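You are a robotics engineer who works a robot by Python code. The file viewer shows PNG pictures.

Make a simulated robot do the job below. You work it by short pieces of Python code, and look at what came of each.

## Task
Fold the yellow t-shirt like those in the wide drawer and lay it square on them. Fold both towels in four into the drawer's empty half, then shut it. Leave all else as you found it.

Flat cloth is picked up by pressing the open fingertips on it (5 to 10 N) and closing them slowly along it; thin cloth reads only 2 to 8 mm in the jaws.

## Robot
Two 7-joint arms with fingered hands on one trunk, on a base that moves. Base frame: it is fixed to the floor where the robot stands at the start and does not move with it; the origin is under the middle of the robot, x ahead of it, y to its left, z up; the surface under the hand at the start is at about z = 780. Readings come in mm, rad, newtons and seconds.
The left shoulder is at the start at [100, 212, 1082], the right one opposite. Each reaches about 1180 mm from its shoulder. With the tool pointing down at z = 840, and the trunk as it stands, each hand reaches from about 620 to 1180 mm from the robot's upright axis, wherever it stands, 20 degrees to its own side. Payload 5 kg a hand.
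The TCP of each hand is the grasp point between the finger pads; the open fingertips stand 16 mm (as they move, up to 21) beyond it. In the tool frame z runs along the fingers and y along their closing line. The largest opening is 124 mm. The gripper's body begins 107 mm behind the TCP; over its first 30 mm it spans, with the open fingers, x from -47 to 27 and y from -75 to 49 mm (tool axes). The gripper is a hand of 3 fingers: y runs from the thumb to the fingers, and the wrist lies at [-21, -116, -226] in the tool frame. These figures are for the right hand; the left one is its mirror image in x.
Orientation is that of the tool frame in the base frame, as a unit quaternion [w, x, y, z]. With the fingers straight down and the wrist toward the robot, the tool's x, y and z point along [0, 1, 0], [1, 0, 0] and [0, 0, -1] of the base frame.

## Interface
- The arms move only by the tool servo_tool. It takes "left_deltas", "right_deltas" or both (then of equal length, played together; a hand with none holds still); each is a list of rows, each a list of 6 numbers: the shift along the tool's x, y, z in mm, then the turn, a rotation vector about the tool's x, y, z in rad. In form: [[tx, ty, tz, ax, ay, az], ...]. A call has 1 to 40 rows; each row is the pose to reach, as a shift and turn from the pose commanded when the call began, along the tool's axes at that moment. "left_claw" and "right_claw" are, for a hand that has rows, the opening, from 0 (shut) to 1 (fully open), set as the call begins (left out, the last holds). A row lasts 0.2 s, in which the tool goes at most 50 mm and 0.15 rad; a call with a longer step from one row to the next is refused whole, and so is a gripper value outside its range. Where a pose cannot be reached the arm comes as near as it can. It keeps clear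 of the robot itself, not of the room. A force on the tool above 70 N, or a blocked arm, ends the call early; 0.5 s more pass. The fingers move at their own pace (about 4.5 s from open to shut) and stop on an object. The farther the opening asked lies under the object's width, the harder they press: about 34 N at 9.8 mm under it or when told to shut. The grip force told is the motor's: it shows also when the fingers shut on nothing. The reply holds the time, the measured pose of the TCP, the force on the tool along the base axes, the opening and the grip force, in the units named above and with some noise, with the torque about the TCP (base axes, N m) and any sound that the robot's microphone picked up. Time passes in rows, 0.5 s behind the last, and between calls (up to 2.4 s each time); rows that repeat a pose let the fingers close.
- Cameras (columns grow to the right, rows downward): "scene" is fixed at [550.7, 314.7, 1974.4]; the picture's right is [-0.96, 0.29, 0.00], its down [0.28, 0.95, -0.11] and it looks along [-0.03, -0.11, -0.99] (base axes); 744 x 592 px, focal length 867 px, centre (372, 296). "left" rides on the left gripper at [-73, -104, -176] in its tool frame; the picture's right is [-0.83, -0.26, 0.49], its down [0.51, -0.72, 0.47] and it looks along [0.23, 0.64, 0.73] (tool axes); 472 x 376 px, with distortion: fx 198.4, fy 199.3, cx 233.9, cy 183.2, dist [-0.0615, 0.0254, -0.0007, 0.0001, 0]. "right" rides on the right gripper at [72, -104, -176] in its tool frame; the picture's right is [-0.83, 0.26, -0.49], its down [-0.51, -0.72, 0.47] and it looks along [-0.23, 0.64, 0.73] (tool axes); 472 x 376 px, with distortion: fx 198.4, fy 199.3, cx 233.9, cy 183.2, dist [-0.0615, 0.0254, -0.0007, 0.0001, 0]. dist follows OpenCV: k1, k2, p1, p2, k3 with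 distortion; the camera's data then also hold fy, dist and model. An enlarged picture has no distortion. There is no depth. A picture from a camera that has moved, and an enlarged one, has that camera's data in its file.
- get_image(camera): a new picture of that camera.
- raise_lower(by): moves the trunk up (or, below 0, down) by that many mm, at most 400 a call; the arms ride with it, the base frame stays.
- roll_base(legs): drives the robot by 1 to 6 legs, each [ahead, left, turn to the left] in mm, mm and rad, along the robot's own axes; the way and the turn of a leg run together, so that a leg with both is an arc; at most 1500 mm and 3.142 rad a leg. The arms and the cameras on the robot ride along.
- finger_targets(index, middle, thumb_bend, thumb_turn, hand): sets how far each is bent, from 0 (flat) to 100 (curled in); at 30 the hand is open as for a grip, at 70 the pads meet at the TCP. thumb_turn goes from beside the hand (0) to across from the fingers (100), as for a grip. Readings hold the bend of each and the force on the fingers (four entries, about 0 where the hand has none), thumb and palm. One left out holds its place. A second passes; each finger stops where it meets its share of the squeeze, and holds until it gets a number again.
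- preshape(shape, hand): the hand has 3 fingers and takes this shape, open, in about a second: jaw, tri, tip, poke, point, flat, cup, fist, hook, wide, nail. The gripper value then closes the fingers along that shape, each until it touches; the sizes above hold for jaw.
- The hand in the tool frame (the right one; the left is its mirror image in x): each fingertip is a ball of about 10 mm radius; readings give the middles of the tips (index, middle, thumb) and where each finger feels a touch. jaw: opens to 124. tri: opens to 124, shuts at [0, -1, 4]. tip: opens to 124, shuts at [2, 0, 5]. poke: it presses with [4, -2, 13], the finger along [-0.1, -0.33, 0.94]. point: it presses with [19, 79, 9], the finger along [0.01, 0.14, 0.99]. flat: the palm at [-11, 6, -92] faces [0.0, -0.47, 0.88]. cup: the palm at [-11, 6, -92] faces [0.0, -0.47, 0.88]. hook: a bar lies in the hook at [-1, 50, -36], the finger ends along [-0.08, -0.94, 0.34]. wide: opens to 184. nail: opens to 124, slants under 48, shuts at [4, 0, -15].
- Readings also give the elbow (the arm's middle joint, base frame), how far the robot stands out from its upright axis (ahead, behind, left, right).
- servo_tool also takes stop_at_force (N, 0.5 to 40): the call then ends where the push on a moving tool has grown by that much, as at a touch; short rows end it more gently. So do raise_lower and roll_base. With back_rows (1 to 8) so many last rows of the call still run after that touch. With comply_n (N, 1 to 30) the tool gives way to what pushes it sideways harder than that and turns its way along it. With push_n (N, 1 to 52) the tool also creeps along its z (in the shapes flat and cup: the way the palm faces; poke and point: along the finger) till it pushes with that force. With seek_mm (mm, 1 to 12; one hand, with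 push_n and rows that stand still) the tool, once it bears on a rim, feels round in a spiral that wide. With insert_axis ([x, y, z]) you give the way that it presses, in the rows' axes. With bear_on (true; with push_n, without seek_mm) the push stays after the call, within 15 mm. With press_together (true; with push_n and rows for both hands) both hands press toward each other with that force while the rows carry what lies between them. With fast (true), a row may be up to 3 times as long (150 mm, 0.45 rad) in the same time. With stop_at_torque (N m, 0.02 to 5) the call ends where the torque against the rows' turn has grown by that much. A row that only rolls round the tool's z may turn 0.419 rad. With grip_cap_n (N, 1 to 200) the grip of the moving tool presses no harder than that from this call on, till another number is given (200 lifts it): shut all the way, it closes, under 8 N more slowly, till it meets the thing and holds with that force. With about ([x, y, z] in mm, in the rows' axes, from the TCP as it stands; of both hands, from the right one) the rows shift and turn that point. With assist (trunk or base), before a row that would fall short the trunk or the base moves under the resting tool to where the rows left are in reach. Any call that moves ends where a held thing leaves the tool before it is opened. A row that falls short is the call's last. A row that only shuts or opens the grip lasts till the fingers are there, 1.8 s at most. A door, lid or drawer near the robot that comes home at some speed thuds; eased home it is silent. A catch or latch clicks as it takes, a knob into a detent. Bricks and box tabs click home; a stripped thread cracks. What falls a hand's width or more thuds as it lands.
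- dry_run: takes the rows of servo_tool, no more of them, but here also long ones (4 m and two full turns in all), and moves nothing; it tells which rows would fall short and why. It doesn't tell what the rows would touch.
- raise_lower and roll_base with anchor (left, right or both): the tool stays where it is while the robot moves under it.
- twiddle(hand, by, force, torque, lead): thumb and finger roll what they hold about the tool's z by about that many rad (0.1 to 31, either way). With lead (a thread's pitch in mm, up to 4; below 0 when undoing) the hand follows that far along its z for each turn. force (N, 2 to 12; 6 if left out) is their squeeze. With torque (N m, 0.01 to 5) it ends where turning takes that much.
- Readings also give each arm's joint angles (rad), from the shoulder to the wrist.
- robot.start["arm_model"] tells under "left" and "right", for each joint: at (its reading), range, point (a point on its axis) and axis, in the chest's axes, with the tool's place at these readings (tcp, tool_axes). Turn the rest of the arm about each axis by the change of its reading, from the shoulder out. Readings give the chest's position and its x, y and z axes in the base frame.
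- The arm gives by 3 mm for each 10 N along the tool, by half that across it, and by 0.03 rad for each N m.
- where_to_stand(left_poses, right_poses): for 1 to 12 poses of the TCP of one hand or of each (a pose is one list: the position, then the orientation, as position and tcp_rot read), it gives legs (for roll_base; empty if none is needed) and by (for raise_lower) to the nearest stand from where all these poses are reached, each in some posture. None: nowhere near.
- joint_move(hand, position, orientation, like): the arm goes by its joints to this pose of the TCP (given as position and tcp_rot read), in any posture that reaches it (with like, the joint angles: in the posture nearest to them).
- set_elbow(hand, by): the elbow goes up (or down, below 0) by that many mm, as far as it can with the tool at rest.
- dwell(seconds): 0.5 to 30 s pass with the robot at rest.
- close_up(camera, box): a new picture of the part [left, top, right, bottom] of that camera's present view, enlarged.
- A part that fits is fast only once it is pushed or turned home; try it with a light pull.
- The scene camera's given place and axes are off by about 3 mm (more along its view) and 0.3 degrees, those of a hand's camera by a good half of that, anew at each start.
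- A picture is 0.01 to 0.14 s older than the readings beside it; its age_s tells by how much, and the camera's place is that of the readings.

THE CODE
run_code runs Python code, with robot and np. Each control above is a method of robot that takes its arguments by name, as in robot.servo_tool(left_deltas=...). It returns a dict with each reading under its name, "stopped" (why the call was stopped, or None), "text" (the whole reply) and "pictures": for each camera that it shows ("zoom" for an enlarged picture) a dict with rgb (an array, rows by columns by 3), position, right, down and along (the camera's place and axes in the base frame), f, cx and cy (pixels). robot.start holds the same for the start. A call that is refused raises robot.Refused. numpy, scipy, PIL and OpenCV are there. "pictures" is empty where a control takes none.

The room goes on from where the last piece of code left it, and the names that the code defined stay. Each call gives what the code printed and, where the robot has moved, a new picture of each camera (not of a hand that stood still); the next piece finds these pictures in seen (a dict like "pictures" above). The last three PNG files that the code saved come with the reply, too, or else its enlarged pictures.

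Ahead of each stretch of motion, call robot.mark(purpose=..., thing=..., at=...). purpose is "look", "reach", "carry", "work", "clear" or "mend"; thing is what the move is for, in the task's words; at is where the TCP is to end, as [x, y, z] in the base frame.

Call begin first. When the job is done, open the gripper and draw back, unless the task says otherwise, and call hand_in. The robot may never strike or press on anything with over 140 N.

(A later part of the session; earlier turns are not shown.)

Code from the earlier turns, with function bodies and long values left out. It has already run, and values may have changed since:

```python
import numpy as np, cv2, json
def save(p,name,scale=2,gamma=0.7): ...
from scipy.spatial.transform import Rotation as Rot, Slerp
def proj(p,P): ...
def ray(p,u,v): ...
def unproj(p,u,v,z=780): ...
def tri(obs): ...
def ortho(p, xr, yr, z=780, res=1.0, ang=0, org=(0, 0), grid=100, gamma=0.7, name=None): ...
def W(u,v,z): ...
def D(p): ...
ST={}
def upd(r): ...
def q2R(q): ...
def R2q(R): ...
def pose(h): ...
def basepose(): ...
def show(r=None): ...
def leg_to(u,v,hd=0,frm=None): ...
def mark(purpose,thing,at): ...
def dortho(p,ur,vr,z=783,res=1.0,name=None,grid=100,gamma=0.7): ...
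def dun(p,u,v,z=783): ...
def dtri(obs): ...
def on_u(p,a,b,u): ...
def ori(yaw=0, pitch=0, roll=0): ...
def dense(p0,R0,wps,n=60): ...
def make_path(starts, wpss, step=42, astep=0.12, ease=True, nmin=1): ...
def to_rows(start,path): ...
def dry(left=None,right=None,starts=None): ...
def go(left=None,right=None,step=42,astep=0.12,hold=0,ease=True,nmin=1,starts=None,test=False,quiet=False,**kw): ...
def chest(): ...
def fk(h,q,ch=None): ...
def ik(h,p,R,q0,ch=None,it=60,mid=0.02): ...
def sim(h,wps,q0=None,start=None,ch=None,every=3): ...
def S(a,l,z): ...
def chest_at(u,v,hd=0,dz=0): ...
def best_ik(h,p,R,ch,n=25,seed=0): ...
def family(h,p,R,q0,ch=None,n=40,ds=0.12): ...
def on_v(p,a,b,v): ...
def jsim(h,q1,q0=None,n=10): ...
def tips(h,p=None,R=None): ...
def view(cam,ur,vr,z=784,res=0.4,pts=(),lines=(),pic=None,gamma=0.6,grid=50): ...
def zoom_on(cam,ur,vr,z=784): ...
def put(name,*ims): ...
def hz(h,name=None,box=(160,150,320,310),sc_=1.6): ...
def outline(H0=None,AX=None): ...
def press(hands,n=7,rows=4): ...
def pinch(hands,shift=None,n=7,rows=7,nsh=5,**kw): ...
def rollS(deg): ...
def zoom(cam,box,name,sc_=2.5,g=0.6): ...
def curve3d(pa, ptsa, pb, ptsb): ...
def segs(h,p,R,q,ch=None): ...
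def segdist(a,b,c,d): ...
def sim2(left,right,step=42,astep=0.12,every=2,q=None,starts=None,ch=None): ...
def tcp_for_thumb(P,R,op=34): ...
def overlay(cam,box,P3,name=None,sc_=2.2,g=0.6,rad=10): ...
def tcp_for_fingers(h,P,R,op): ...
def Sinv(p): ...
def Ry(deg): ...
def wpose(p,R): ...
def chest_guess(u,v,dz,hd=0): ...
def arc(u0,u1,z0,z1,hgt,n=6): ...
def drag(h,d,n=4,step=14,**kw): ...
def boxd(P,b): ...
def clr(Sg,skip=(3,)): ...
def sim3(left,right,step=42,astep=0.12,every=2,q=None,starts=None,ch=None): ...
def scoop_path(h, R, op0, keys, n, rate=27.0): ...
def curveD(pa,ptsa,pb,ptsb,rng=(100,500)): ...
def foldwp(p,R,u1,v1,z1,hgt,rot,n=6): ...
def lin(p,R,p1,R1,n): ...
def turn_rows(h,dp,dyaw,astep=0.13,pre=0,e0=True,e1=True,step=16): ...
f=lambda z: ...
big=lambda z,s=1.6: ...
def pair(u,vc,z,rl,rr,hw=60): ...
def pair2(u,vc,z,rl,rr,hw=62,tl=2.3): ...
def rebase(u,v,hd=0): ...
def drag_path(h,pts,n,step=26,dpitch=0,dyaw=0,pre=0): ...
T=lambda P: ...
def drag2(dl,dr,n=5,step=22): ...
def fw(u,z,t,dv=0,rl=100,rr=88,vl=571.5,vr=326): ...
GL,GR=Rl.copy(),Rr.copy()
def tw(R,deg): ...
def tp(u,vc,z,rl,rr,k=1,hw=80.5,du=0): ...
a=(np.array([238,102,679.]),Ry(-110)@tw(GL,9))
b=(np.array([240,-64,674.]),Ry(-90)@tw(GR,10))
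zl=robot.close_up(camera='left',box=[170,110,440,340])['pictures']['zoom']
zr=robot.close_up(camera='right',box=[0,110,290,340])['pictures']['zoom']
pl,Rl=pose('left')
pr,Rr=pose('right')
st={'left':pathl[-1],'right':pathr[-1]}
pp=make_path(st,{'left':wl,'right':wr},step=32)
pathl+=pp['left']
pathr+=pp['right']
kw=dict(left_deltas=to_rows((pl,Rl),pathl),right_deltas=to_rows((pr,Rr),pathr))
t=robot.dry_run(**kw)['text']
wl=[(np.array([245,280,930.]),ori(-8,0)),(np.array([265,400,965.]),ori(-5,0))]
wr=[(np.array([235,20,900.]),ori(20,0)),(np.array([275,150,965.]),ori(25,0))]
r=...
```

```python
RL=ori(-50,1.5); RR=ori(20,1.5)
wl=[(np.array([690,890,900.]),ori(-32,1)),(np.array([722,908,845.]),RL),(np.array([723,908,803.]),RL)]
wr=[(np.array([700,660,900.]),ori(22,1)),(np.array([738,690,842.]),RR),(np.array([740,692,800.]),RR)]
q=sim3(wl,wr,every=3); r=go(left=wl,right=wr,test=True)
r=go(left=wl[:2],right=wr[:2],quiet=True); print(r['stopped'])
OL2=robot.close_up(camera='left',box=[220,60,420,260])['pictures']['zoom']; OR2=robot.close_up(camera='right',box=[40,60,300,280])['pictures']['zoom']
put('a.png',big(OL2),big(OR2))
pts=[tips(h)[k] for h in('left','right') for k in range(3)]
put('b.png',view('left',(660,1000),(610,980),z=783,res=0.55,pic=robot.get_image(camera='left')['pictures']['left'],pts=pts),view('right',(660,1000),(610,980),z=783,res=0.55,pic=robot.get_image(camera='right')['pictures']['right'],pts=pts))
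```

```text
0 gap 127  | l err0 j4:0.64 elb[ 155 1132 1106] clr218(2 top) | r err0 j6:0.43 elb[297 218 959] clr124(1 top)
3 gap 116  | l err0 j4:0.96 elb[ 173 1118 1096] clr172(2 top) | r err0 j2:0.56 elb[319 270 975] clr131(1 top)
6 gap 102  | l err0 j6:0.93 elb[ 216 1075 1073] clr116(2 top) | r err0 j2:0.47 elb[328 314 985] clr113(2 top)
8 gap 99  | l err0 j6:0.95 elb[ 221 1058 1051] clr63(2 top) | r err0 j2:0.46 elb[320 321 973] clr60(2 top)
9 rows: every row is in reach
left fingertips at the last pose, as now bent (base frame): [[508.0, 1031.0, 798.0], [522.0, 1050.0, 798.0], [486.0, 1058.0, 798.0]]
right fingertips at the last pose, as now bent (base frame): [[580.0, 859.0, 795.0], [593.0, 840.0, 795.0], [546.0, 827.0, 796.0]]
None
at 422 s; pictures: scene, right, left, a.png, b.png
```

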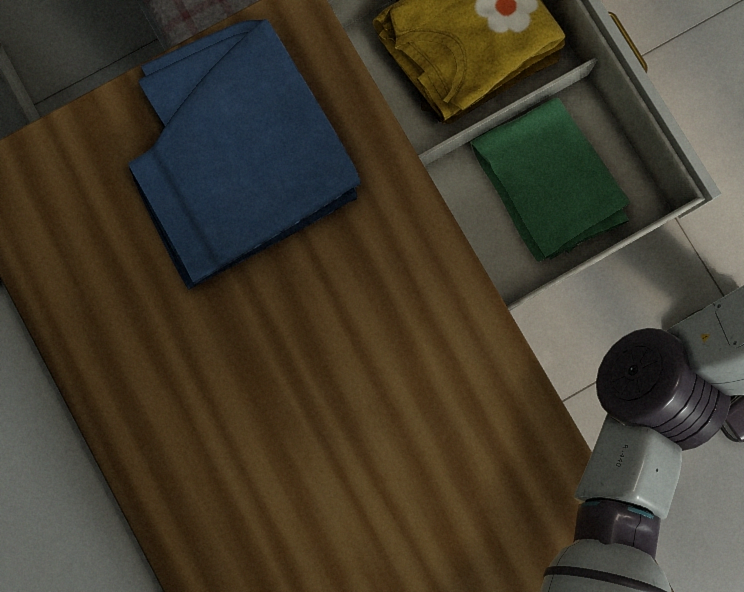

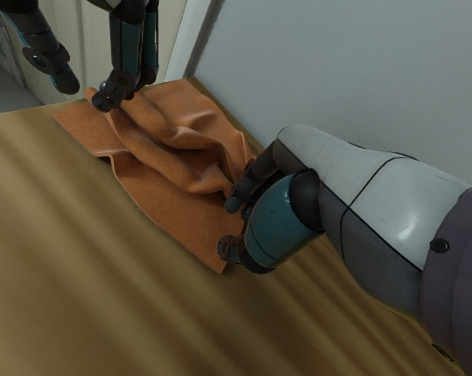

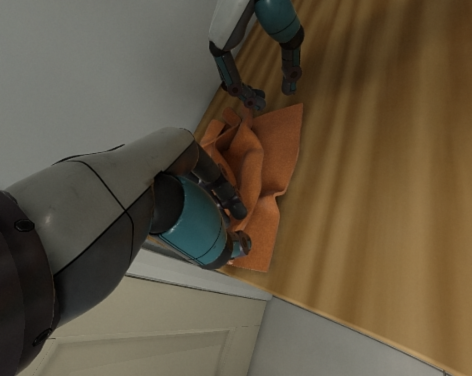

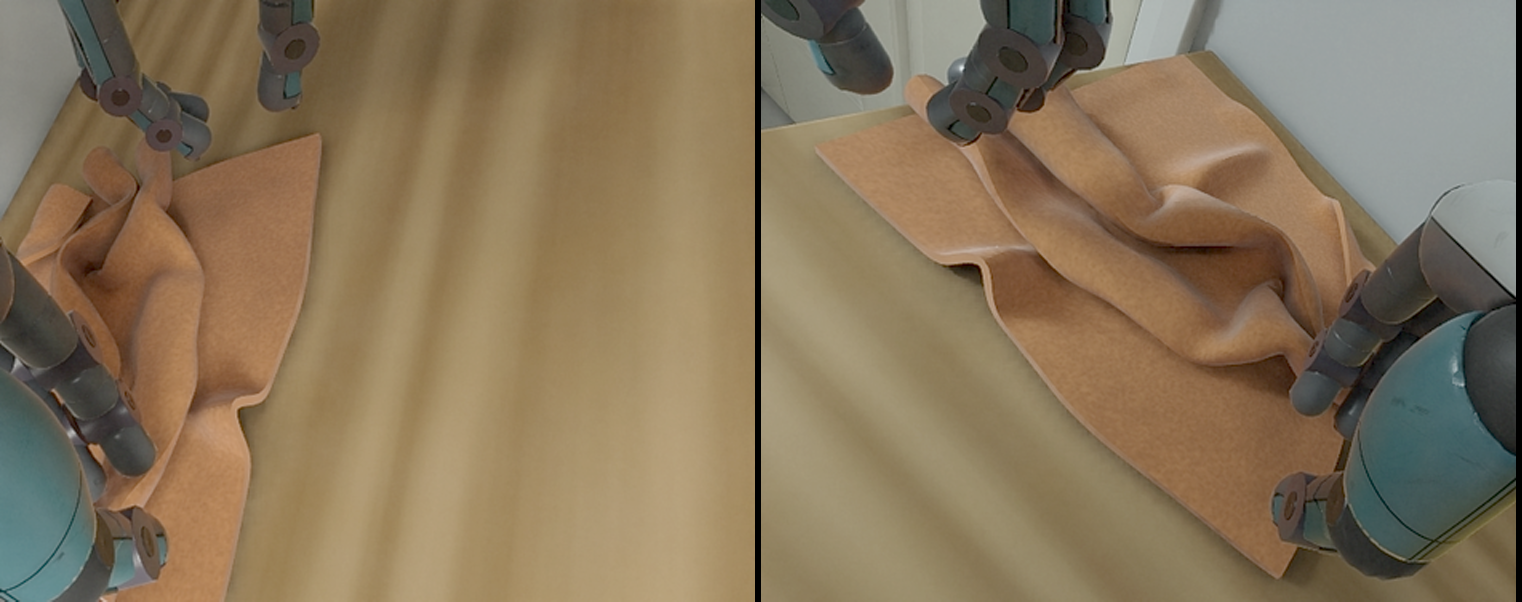

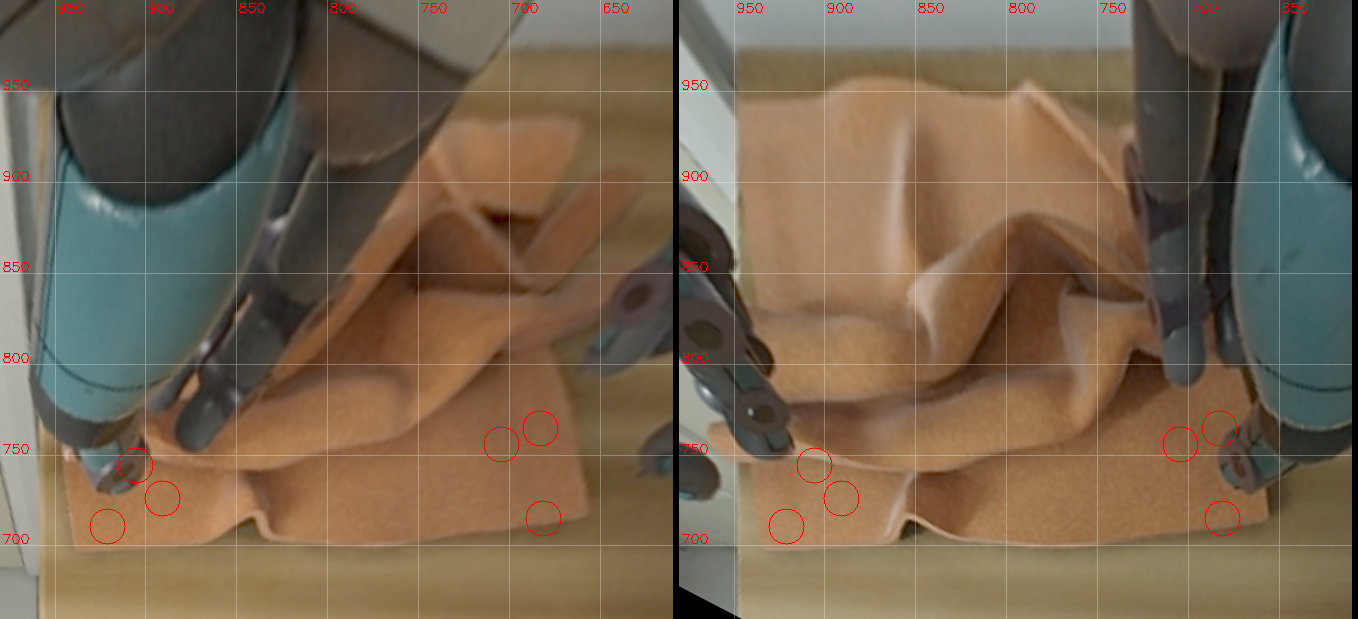

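```python
r=go(left=[(np.array([719,908,803.]),RL)],right=[(np.array([746,692,800.]),RR)],step=20,quiet=True)
r=press(['left','right'],n=5,rows=4); show(r)
def drag2p(lp,rp,n=5,step=26,yl=0,yr=0):
    st={h:pose(h) for h in('left','right')}; wp={}
    for h,pts,y in(('left',lp,yl),('right',rp,yr)):
        p,R=st[h]; wp[h]=[(np.array([a,b,p[2]]),Rot.from_euler('z',y*(k+1)/len(pts),degrees=True).as_matrix()@R) for k,(a,b) in enumerate(pts)]
    path=make_path(st,wp,step=step)
    return upd(robot.servo_tool(push_n=n,**{h+'_deltas':to_rows(st[h],path[h]) for h in st}))
mark('work','orange towel (spread it)',(460,340,797))
r=drag2p([(690,800),(650,640),(570,582),(435,578)],[(712,576),(672,408),(592,346),(457,341)],yr=-4); show(r)
A=robot.get_image(camera='left')['pictures']['left']; B=robot.get_image(camera='right')['pictures']['right']
put('a.png',big(A),big(B))
put('b.png',view('scene',(360,920),(250,680),z=783,res=0.7),view('right',(360,920),(250,680),z=783,res=0.7,pic=B))
```

```text
stopped: None | sound: []
left p [719.  908.  803.4] z [ 0.02 -0.02 -1.  ] y [ 0.64 -0.77  0.03] F [ 0.3 -0.2  4.2] open 14.4 grip 0.0 elb [ 217. 1063. 1051.] q [ 1.38  0.79 -0.88  1.13  1.57 -1.05 -0.83]
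right p [746.2 692.2 796.9] z [ 0.02  0.01 -1.  ] y [0.94 0.34 0.03] F [0.  0.2 4.9] open 24.7 grip 0.2 elb [308. 344. 957.] q [ 1.33  0.   -0.82  1.14  0.34 -1.16  0.44]
base [-1.45724e+02  5.23283e+02  1.20000e-02] chest [ -94.  526. 1257.] trunk [-442.0, 122.0] t 424.7
stopped: None | sound: []
left p [436.5 578.  800.9] z [ 0.03 -0.02 -1.  ] y [ 0.64 -0.77  0.03] F [ 2.1 -0.9  5.7] open 15.0 grip 0.0 elb [ 143. 1060.  969.] q [ 1.08  0.79 -0.99  2.14  0.8  -1.08  0.24]
right p [459.1 340.8 796.5] z [ 0.03  0.01 -1.  ] y [0.96 0.28 0.03] F [1.5 1.7 8.6] open 22.8 grip 1.0 elb [ 32.  -5. 906.] q [ 0.66  0.77 -0.48  2.21  0.49 -1.29  0.52]
base [-1.45626e+02  5.23260e+02  1.20000e-02] chest [ -94.  526. 1257.] trunk [-442.0, 122.0] t 429.8
at 430 s; pictures: scene, right, left, a.png, b.png
```

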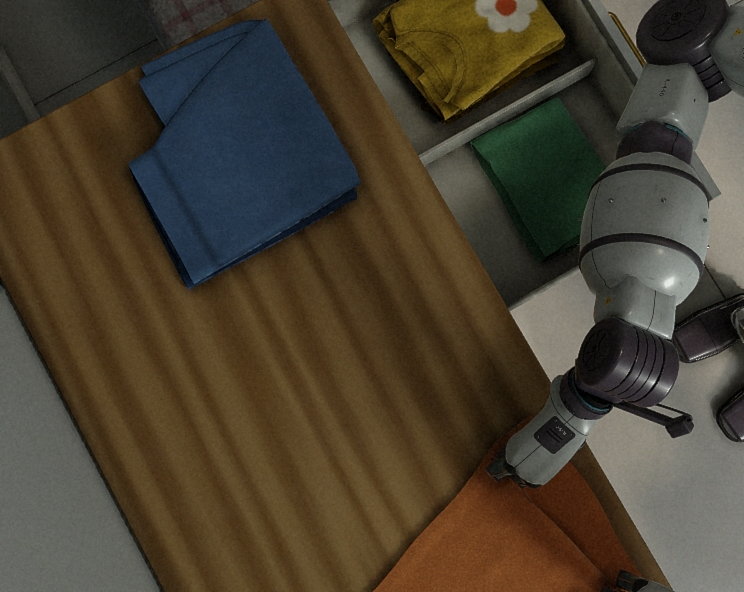

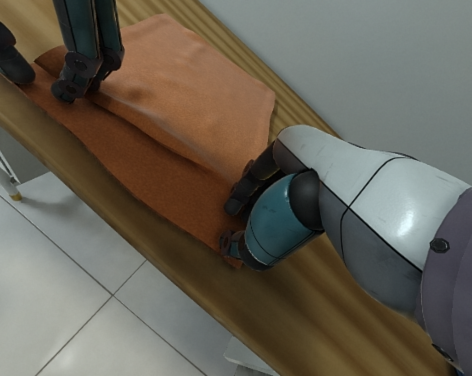

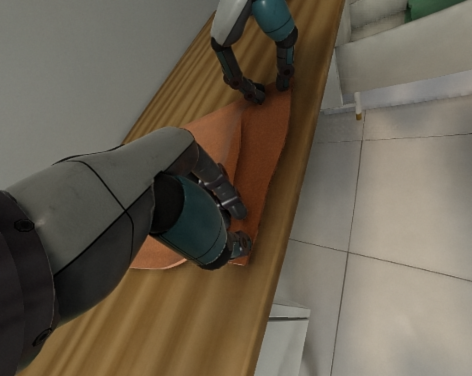

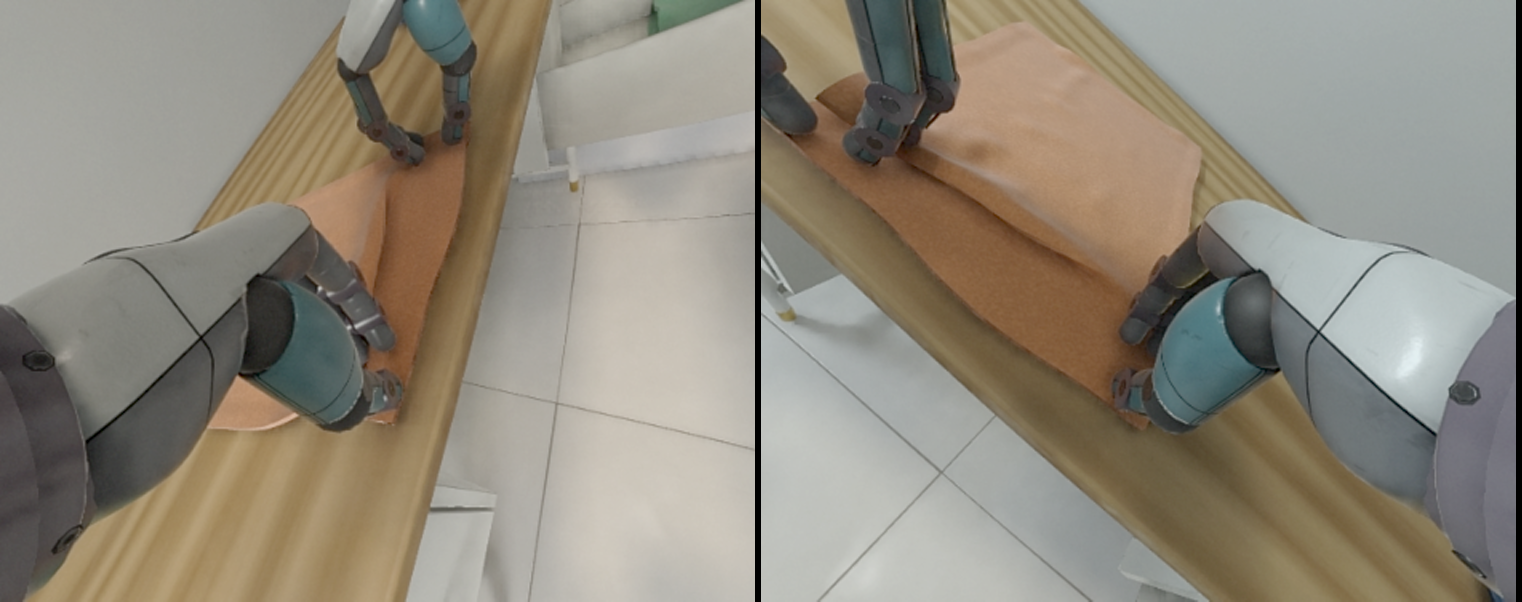

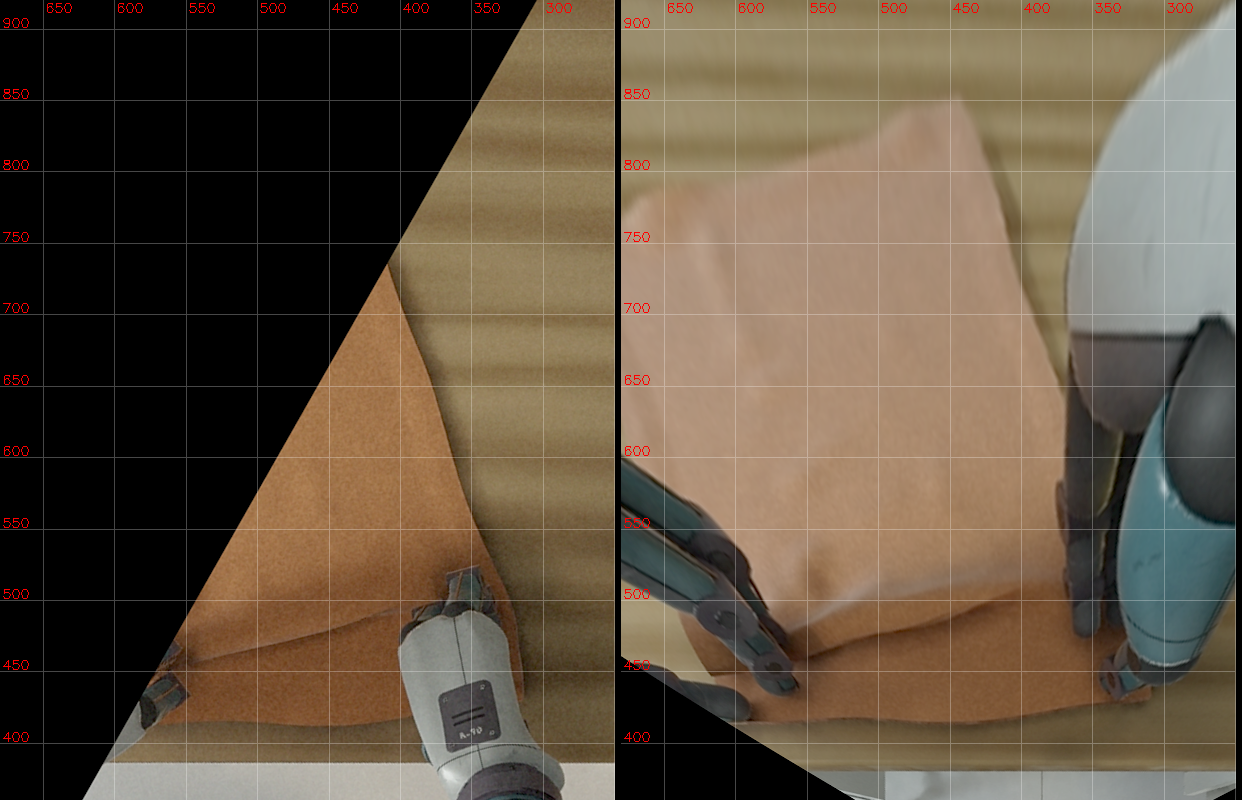

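```python
S=robot.get_image(camera='scene')['pictures']['scene']; L=robot.get_image(camera='left')['pictures']['left']; Rr=robot.get_image(camera='right')['pictures']['right']
put('a.png',big(L,2),big(Rr,2))
put('b.png',view('left',(350,980),(200,850),z=783,res=0.9,pic=L),view('right',(350,980),(200,850),z=783,res=0.9,pic=Rr))
put('c.png',big(S,1.5))
print(pose('left')[0],pose('right')[0],basepose())
```

```text
[436.53953282 578.04003865 800.9       ] [459.14848408 340.8056918  796.5       ] (np.float64(-145.62623010680352), np.float64(523.2601657921996), np.float64(0.011530056529010596))
at 430 s; pictures: a.png, b.png, c.png
```

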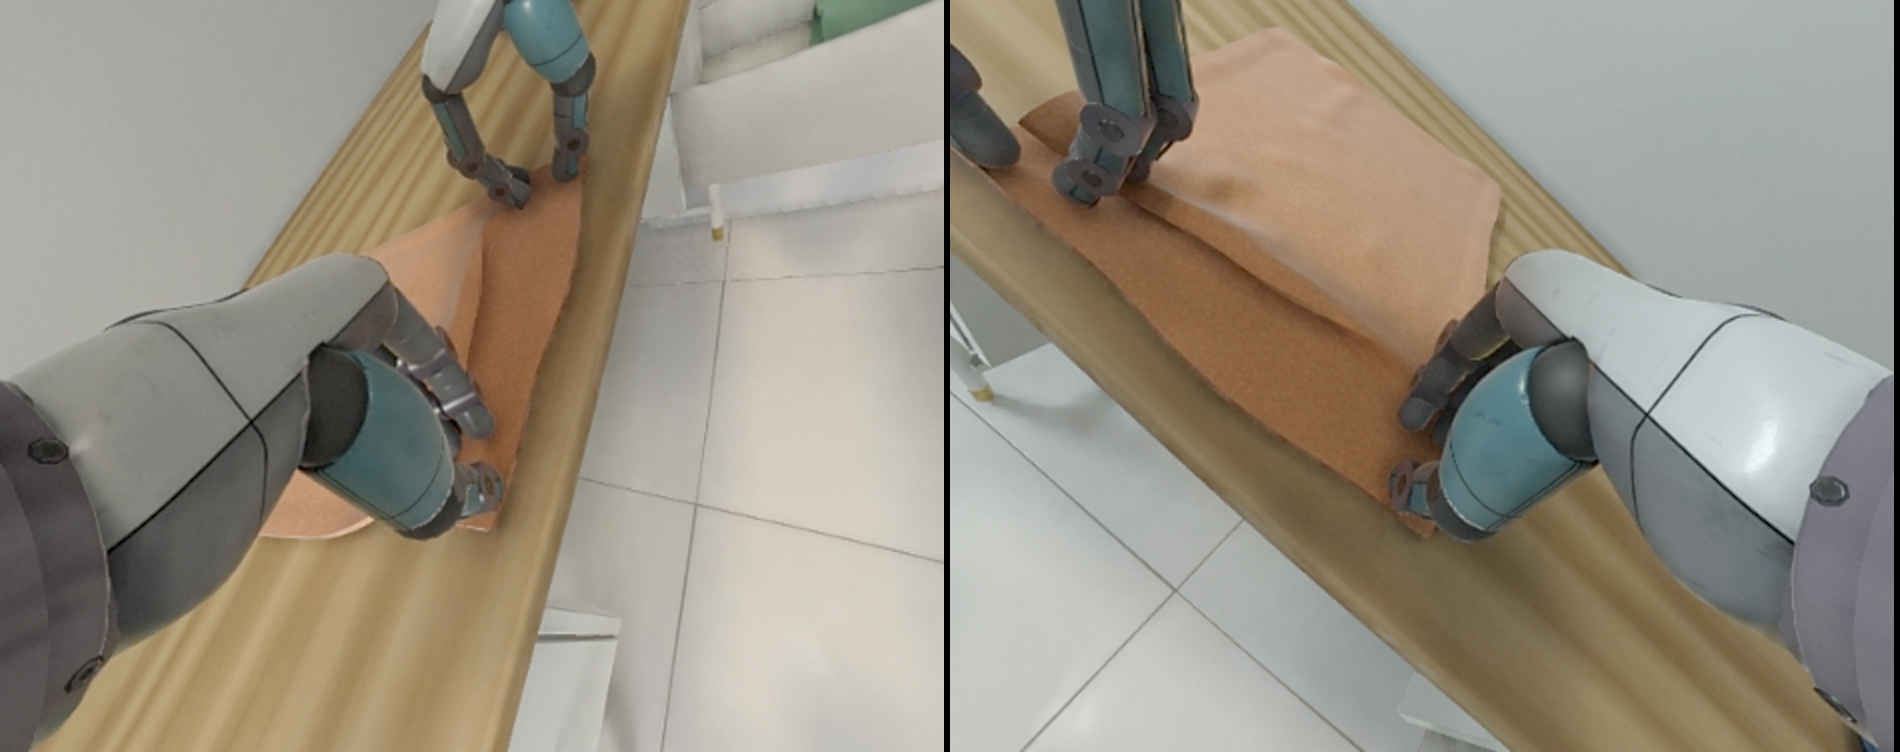

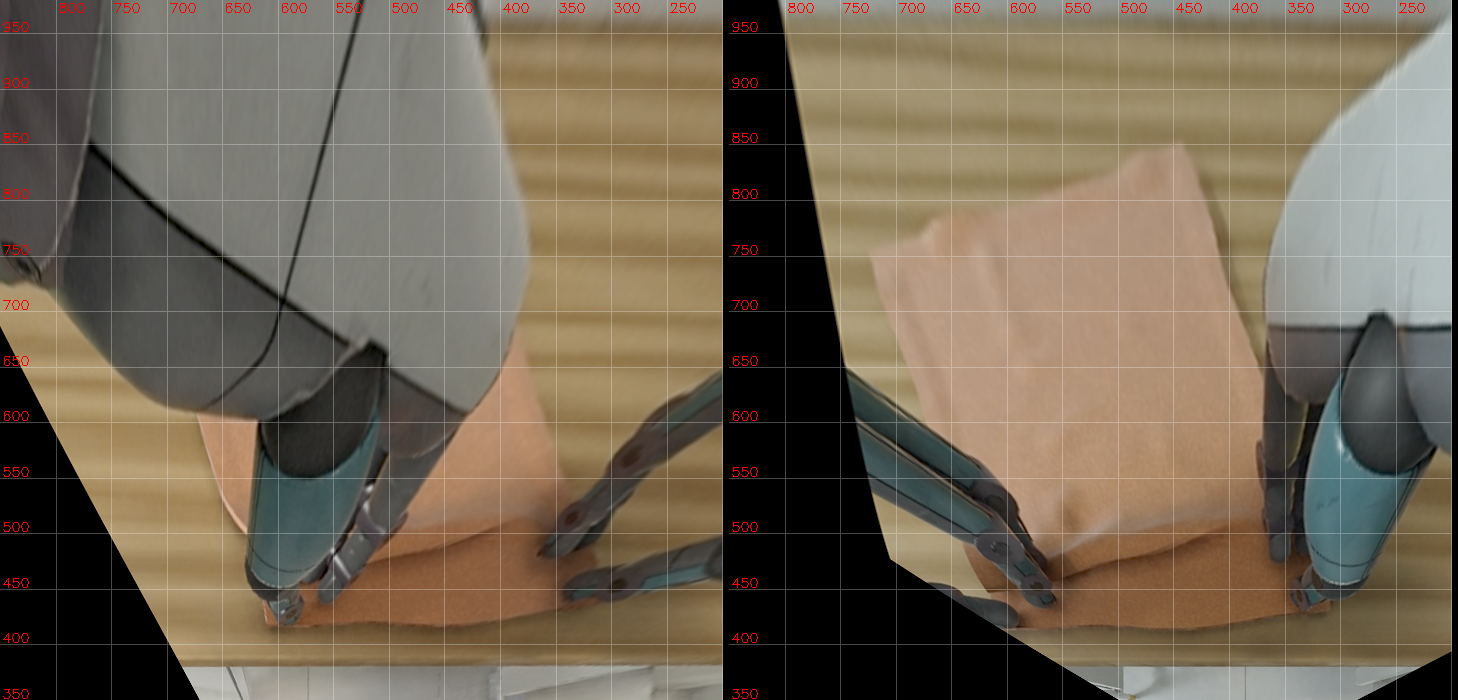

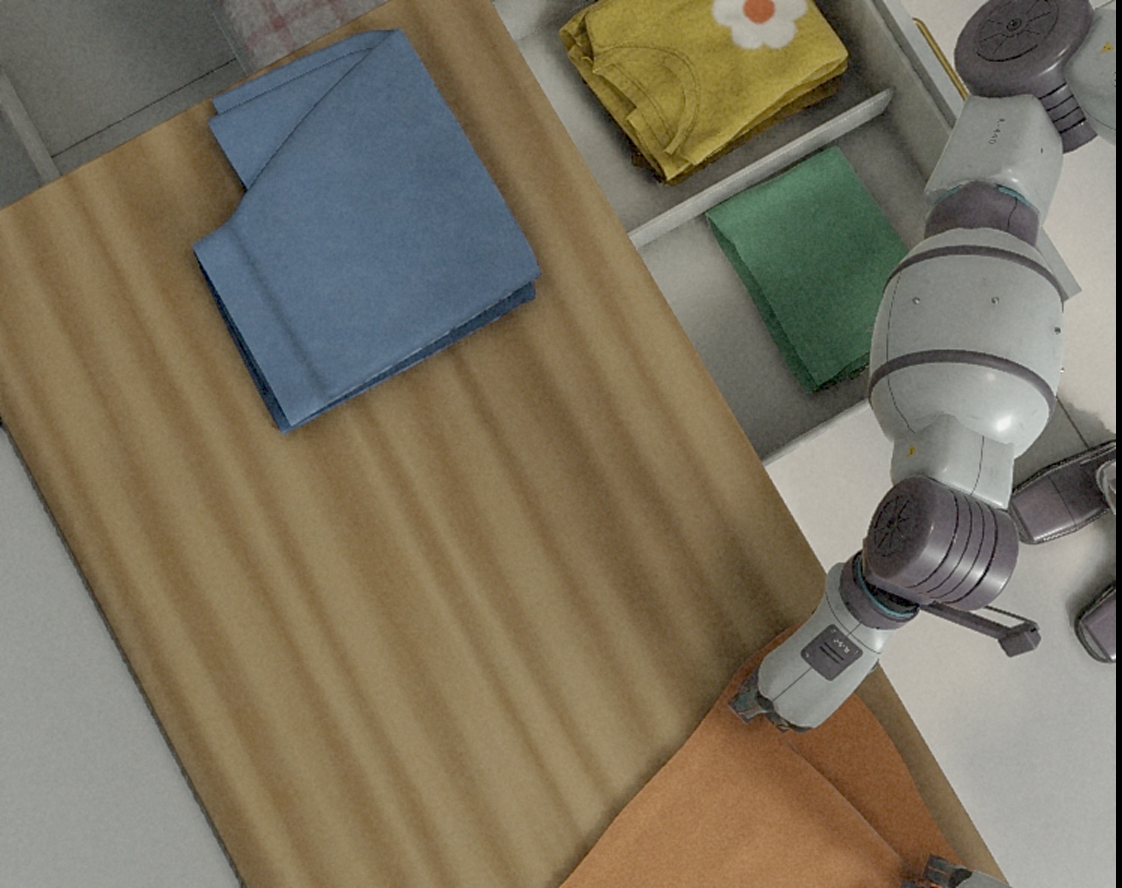

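```python
pr,R0=pose('right')
Ra=ori(20,2.3)
wpR=[(pr+np.array([0,0,22]),R0),(np.array([520,395,835.]),ori(18,2)),(np.array([610,485,835.]),Ra),(np.array([628,505,806.]),Ra)]
q=sim3(None,wpR+[(np.array([628,505,796.]),Ra),(np.array([668,432,796.]),ori(0,2.3)),(np.array([590,425,796.]),ori(0,2.3))],step=25,every=1)
go(right=wpR,step=25,test=True)
print({k:v for k,v in ST.items() if 'open' in k or 'force' in k})
put('a.png',view('right',(380,900),(280,780),z=783,res=0.6,pic=Rr,pts=[(628-61,505-22),(628+61,505+22)]),view('scene',(380,900),(280,780),z=783,res=0.6,pic=S,pts=[(628-61,505-22),(628+61,505+22)]))
```

```text
0 gap 121  | r err0 j4:0.29 elb[ 38  -8 911] clr70(2 top)
1 gap 116  | r err0 j4:0.29 elb[ 56  -4 914] clr87(2 top)
2 gap 104  | r err0 j4:0.33 elb[ 79  10 910] clr88(1 front)
3 gap 95  | r err0 j4:0.37 elb[100  25 907] clr90(1 front)
4 gap 87  | r err0 j4:0.41 elb[120  40 906] clr95(2 top)
5 gap 82  | r err0 j4:0.46 elb[139  55 905] clr95(2 top)
6 gap 78  | r err0 j4:0.51 elb[157  70 906] clr95(2 top)
7 gap 66  | r err0 j4:0.56 elb[174  86 907] clr95(2 top)
8 gap 58  | r err0 j4:0.61 elb[191 102 909] clr95(2 top)
9 gap 52  | r err0 j6:0.66 elb[207 117 913] clr95(2 top)
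10 gap 42  | r err0 j6:0.68 elb[217 132 913] clr85(2 top)
11 gap 28  | r err0 j6:0.72 elb[217 139 909] clr64(2 top)
12 gap 27  | r err0 j6:0.71 elb[214 140 906] clr56(2 top)
13 gap 42  | r err0 j6:0.70 elb[214 136 908] clr56(2 top)
14 gap 58  | r err0 j6:0.69 elb[215 131 911] clr56(2 top)
15 gap 75  | r err0 j6:0.66 elb[215 131 912] clr56(2 top)
16 gap 64  | r err0 j6:0.63 elb[204 120 908] clr56(2 top)
17 gap 50  | r err0 j6:0.61 elb[190 108 905] clr56(2 top)
18 gap 38  | r err0 j6:0.59 elb[177  98 902] clr56(2 top)
19 gap 34  | r err0 j6:0.58 elb[172  92 901] clr56(2 top)
13 rows: every row is in reach
right fingertips at the last pose, as now bent (base frame): [[510.0, 650.0, 797.0], [525.0, 632.0, 797.0], [483.0, 623.0, 799.0]]
{'left_force': [2.2, -0.4, 5.7], 'left_opening': 15.0, 'left_finger_force': 0.0, 'left_finger forces': [0.1, 0.0, 0.0, 0.0, 0.1, 0.0], 'right_force': [1.1, 2.0, 8.6], 'right_opening': 22.8, 'right_finger_force': 1.0, 'right_finger forces': [0.0, 0.0, 0.1, 0.1, 0.1, 0.1], 'left_mean force': [-0.08, -0.52, 3.3], 'right_mean force': [0.0, 0.23, 2.5]}
at 430 s; pictures: scene, a.png
```

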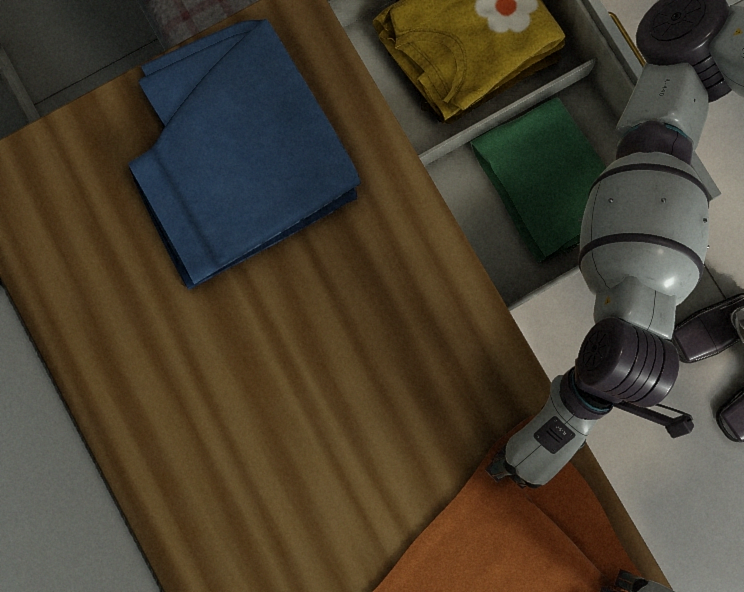

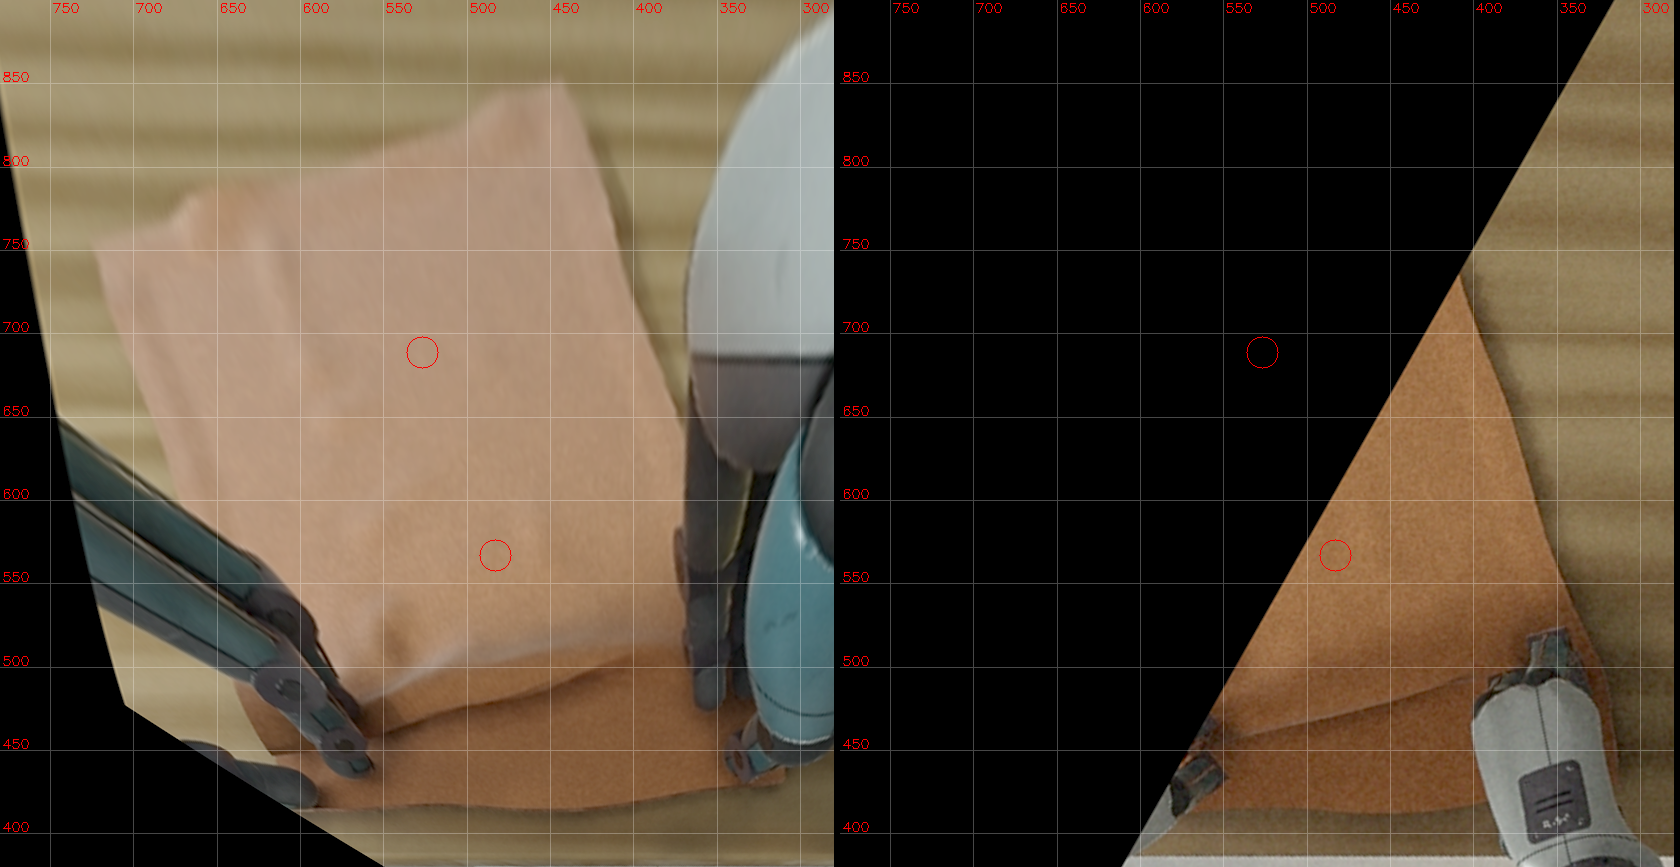

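```python
Ra=ori(20,2.3)
wpR=[(pr+np.array([0,0,24]),R0),(np.array([520,388,845.]),ori(18,2)),(np.array([622,473,843.]),Ra),(np.array([640,492,804.]),Ra)]
mark('reach','orange towel',(640,492,797))
go(right=wpR,step=22,right_claw=0.87)
r=press(['right'],5,3); show(r)
Rr=robot.get_image(camera='right')['pictures']['right'];L=robot.get_image(camera='left')['pictures']['left'];S=robot.get_image(camera='scene')['pictures']['scene']
put('a.png',view('right',(380,900),(280,780),z=783,res=0.7,pic=Rr),view('left',(380,900),(280,780),z=783,res=0.7,pic=L))
```

```text
stopped: None | sound: []
left p [436.2 577.9 801.3] z [ 0.03 -0.02 -1.  ] y [ 0.64 -0.77  0.03] F [ 0.4 -0.3  6.7] open 14.0 grip 0.0 elb [ 143. 1060.  969.] q [ 1.09  0.79 -0.99  2.14  0.8  -1.08  0.24]
right p [639.3 491.4 799.4] z [ 0.03  0.01 -1.  ] y [0.94 0.34 0.03] F [0.3 0.3 0. ] open 108.2 grip 0.1 elb [207. 155. 892.] q [ 1.06  0.39 -0.69  1.72  0.44 -1.3   0.4 ]
base [-1.45724e+02  5.23283e+02  1.20000e-02] chest [ -93.  526. 1257.] trunk [-442.0, 122.0] t 433.8
["right joints allow a turn about the tool's z of: [1.047, -3.491]"]
stopped: None | sound: []
left p [435.8 577.3 800.5] z [ 0.03 -0.02 -1.  ] y [ 0.64 -0.77  0.03] F [-0.2  0.1  6. ] open 15.0 grip 0.0 elb [ 145. 1059.  969.] q [ 1.08  0.79 -0.99  2.14  0.8  -1.08  0.24]
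right p [639.1 492.1 796.2] z [ 0.03  0.01 -1.  ] y [0.94 0.34 0.03] F [-0.   0.8  4.4] open 107.9 grip 0.0 elb [208. 157. 892.] q [ 1.06  0.39 -0.69  1.71  0.44 -1.3   0.4 ]
base [-1.45724e+02  5.23283e+02  1.20000e-02] chest [ -94.  526. 1257.] trunk [-442.0, 122.0] t 434.9
at 435 s; pictures: scene, right, a.png
```

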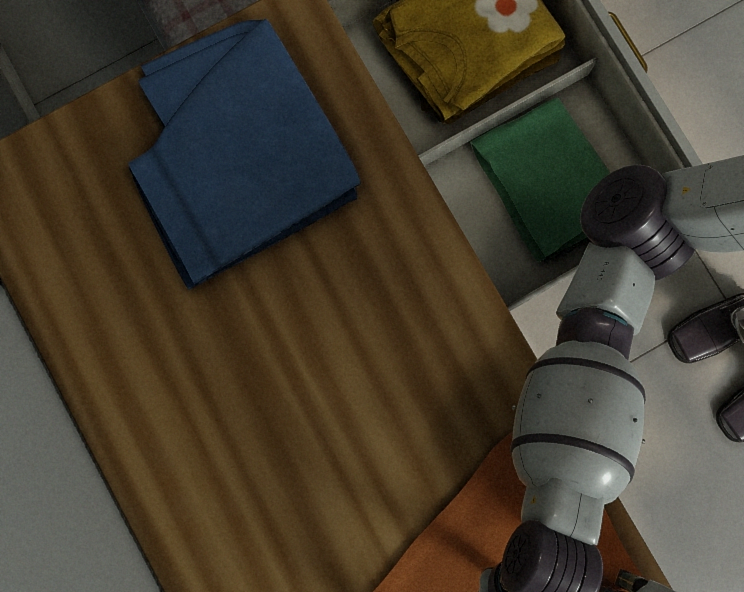

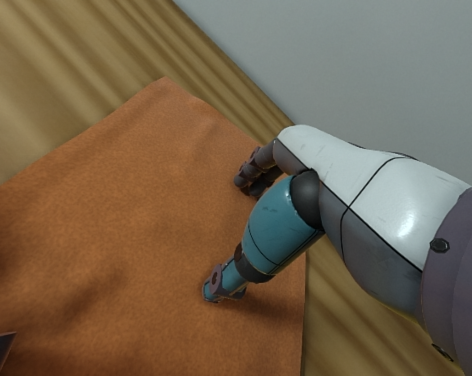

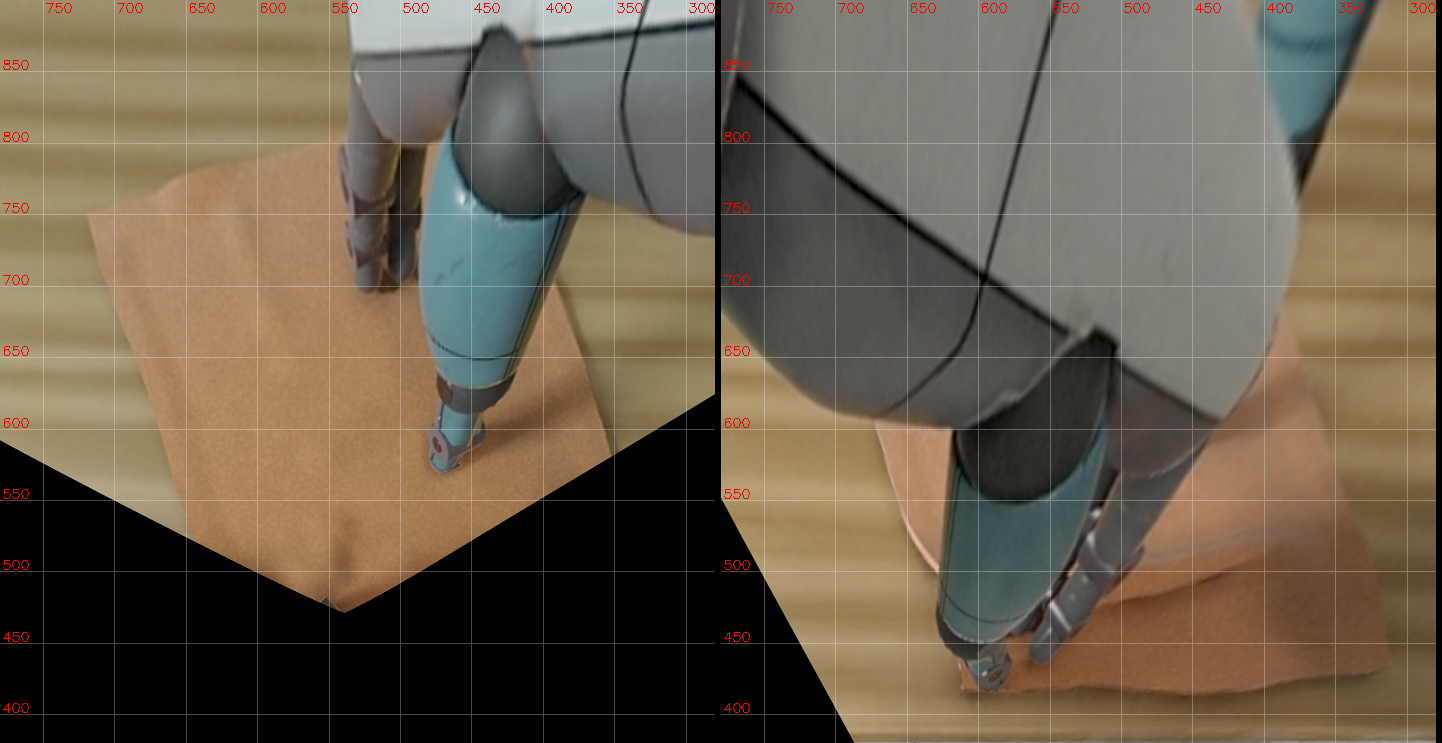

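```python
mark('work','orange towel',(673,417,796))
r=upd(robot.servo_tool(right_deltas=turn_rows('right',(34,-75,0),-19,astep=0.06,step=12),push_n=5)); show(r)
Rr=robot.get_image(camera='right')['pictures']['right'];L=robot.get_image(camera='left')['pictures']['left'];S=robot.get_image(camera='scene')['pictures']['scene']
put('a.png',view('right',(380,900),(250,750),z=783,res=0.8,pic=Rr),view('left',(380,900),(250,750),z=783,res=0.8,pic=L),view('scene',(380,900),(250,750),z=783,res=0.8,pic=S))
put('b.png',big(L,2),big(Rr,2))
```

```text
stopped: None | sound: []
left p [436.3 577.7 801.5] z [ 0.03 -0.02 -1.  ] y [ 0.64 -0.77  0.03] F [ 1.9 -0.3  6.5] open 14.4 grip 0.1 elb [ 145. 1059.  969.] q [ 1.09  0.79 -0.99  2.14  0.8  -1.08  0.24]
right p [672.6 418.7 796. ] z [ 0.02  0.01 -1.  ] y [1.   0.02 0.02] F [-2.8  4.5  5.7] open 108.4 grip 0.0 elb [203. 155. 889.] q [ 1.05  0.39 -0.6   1.67  0.28 -1.38  0.6 ]
base [-1.45724e+02  5.23283e+02  1.20000e-02] chest [ -94.  527. 1257.] trunk [-442.0, 122.0] t 437.0
at 437 s; pictures: scene, right, a.png, b.png
```

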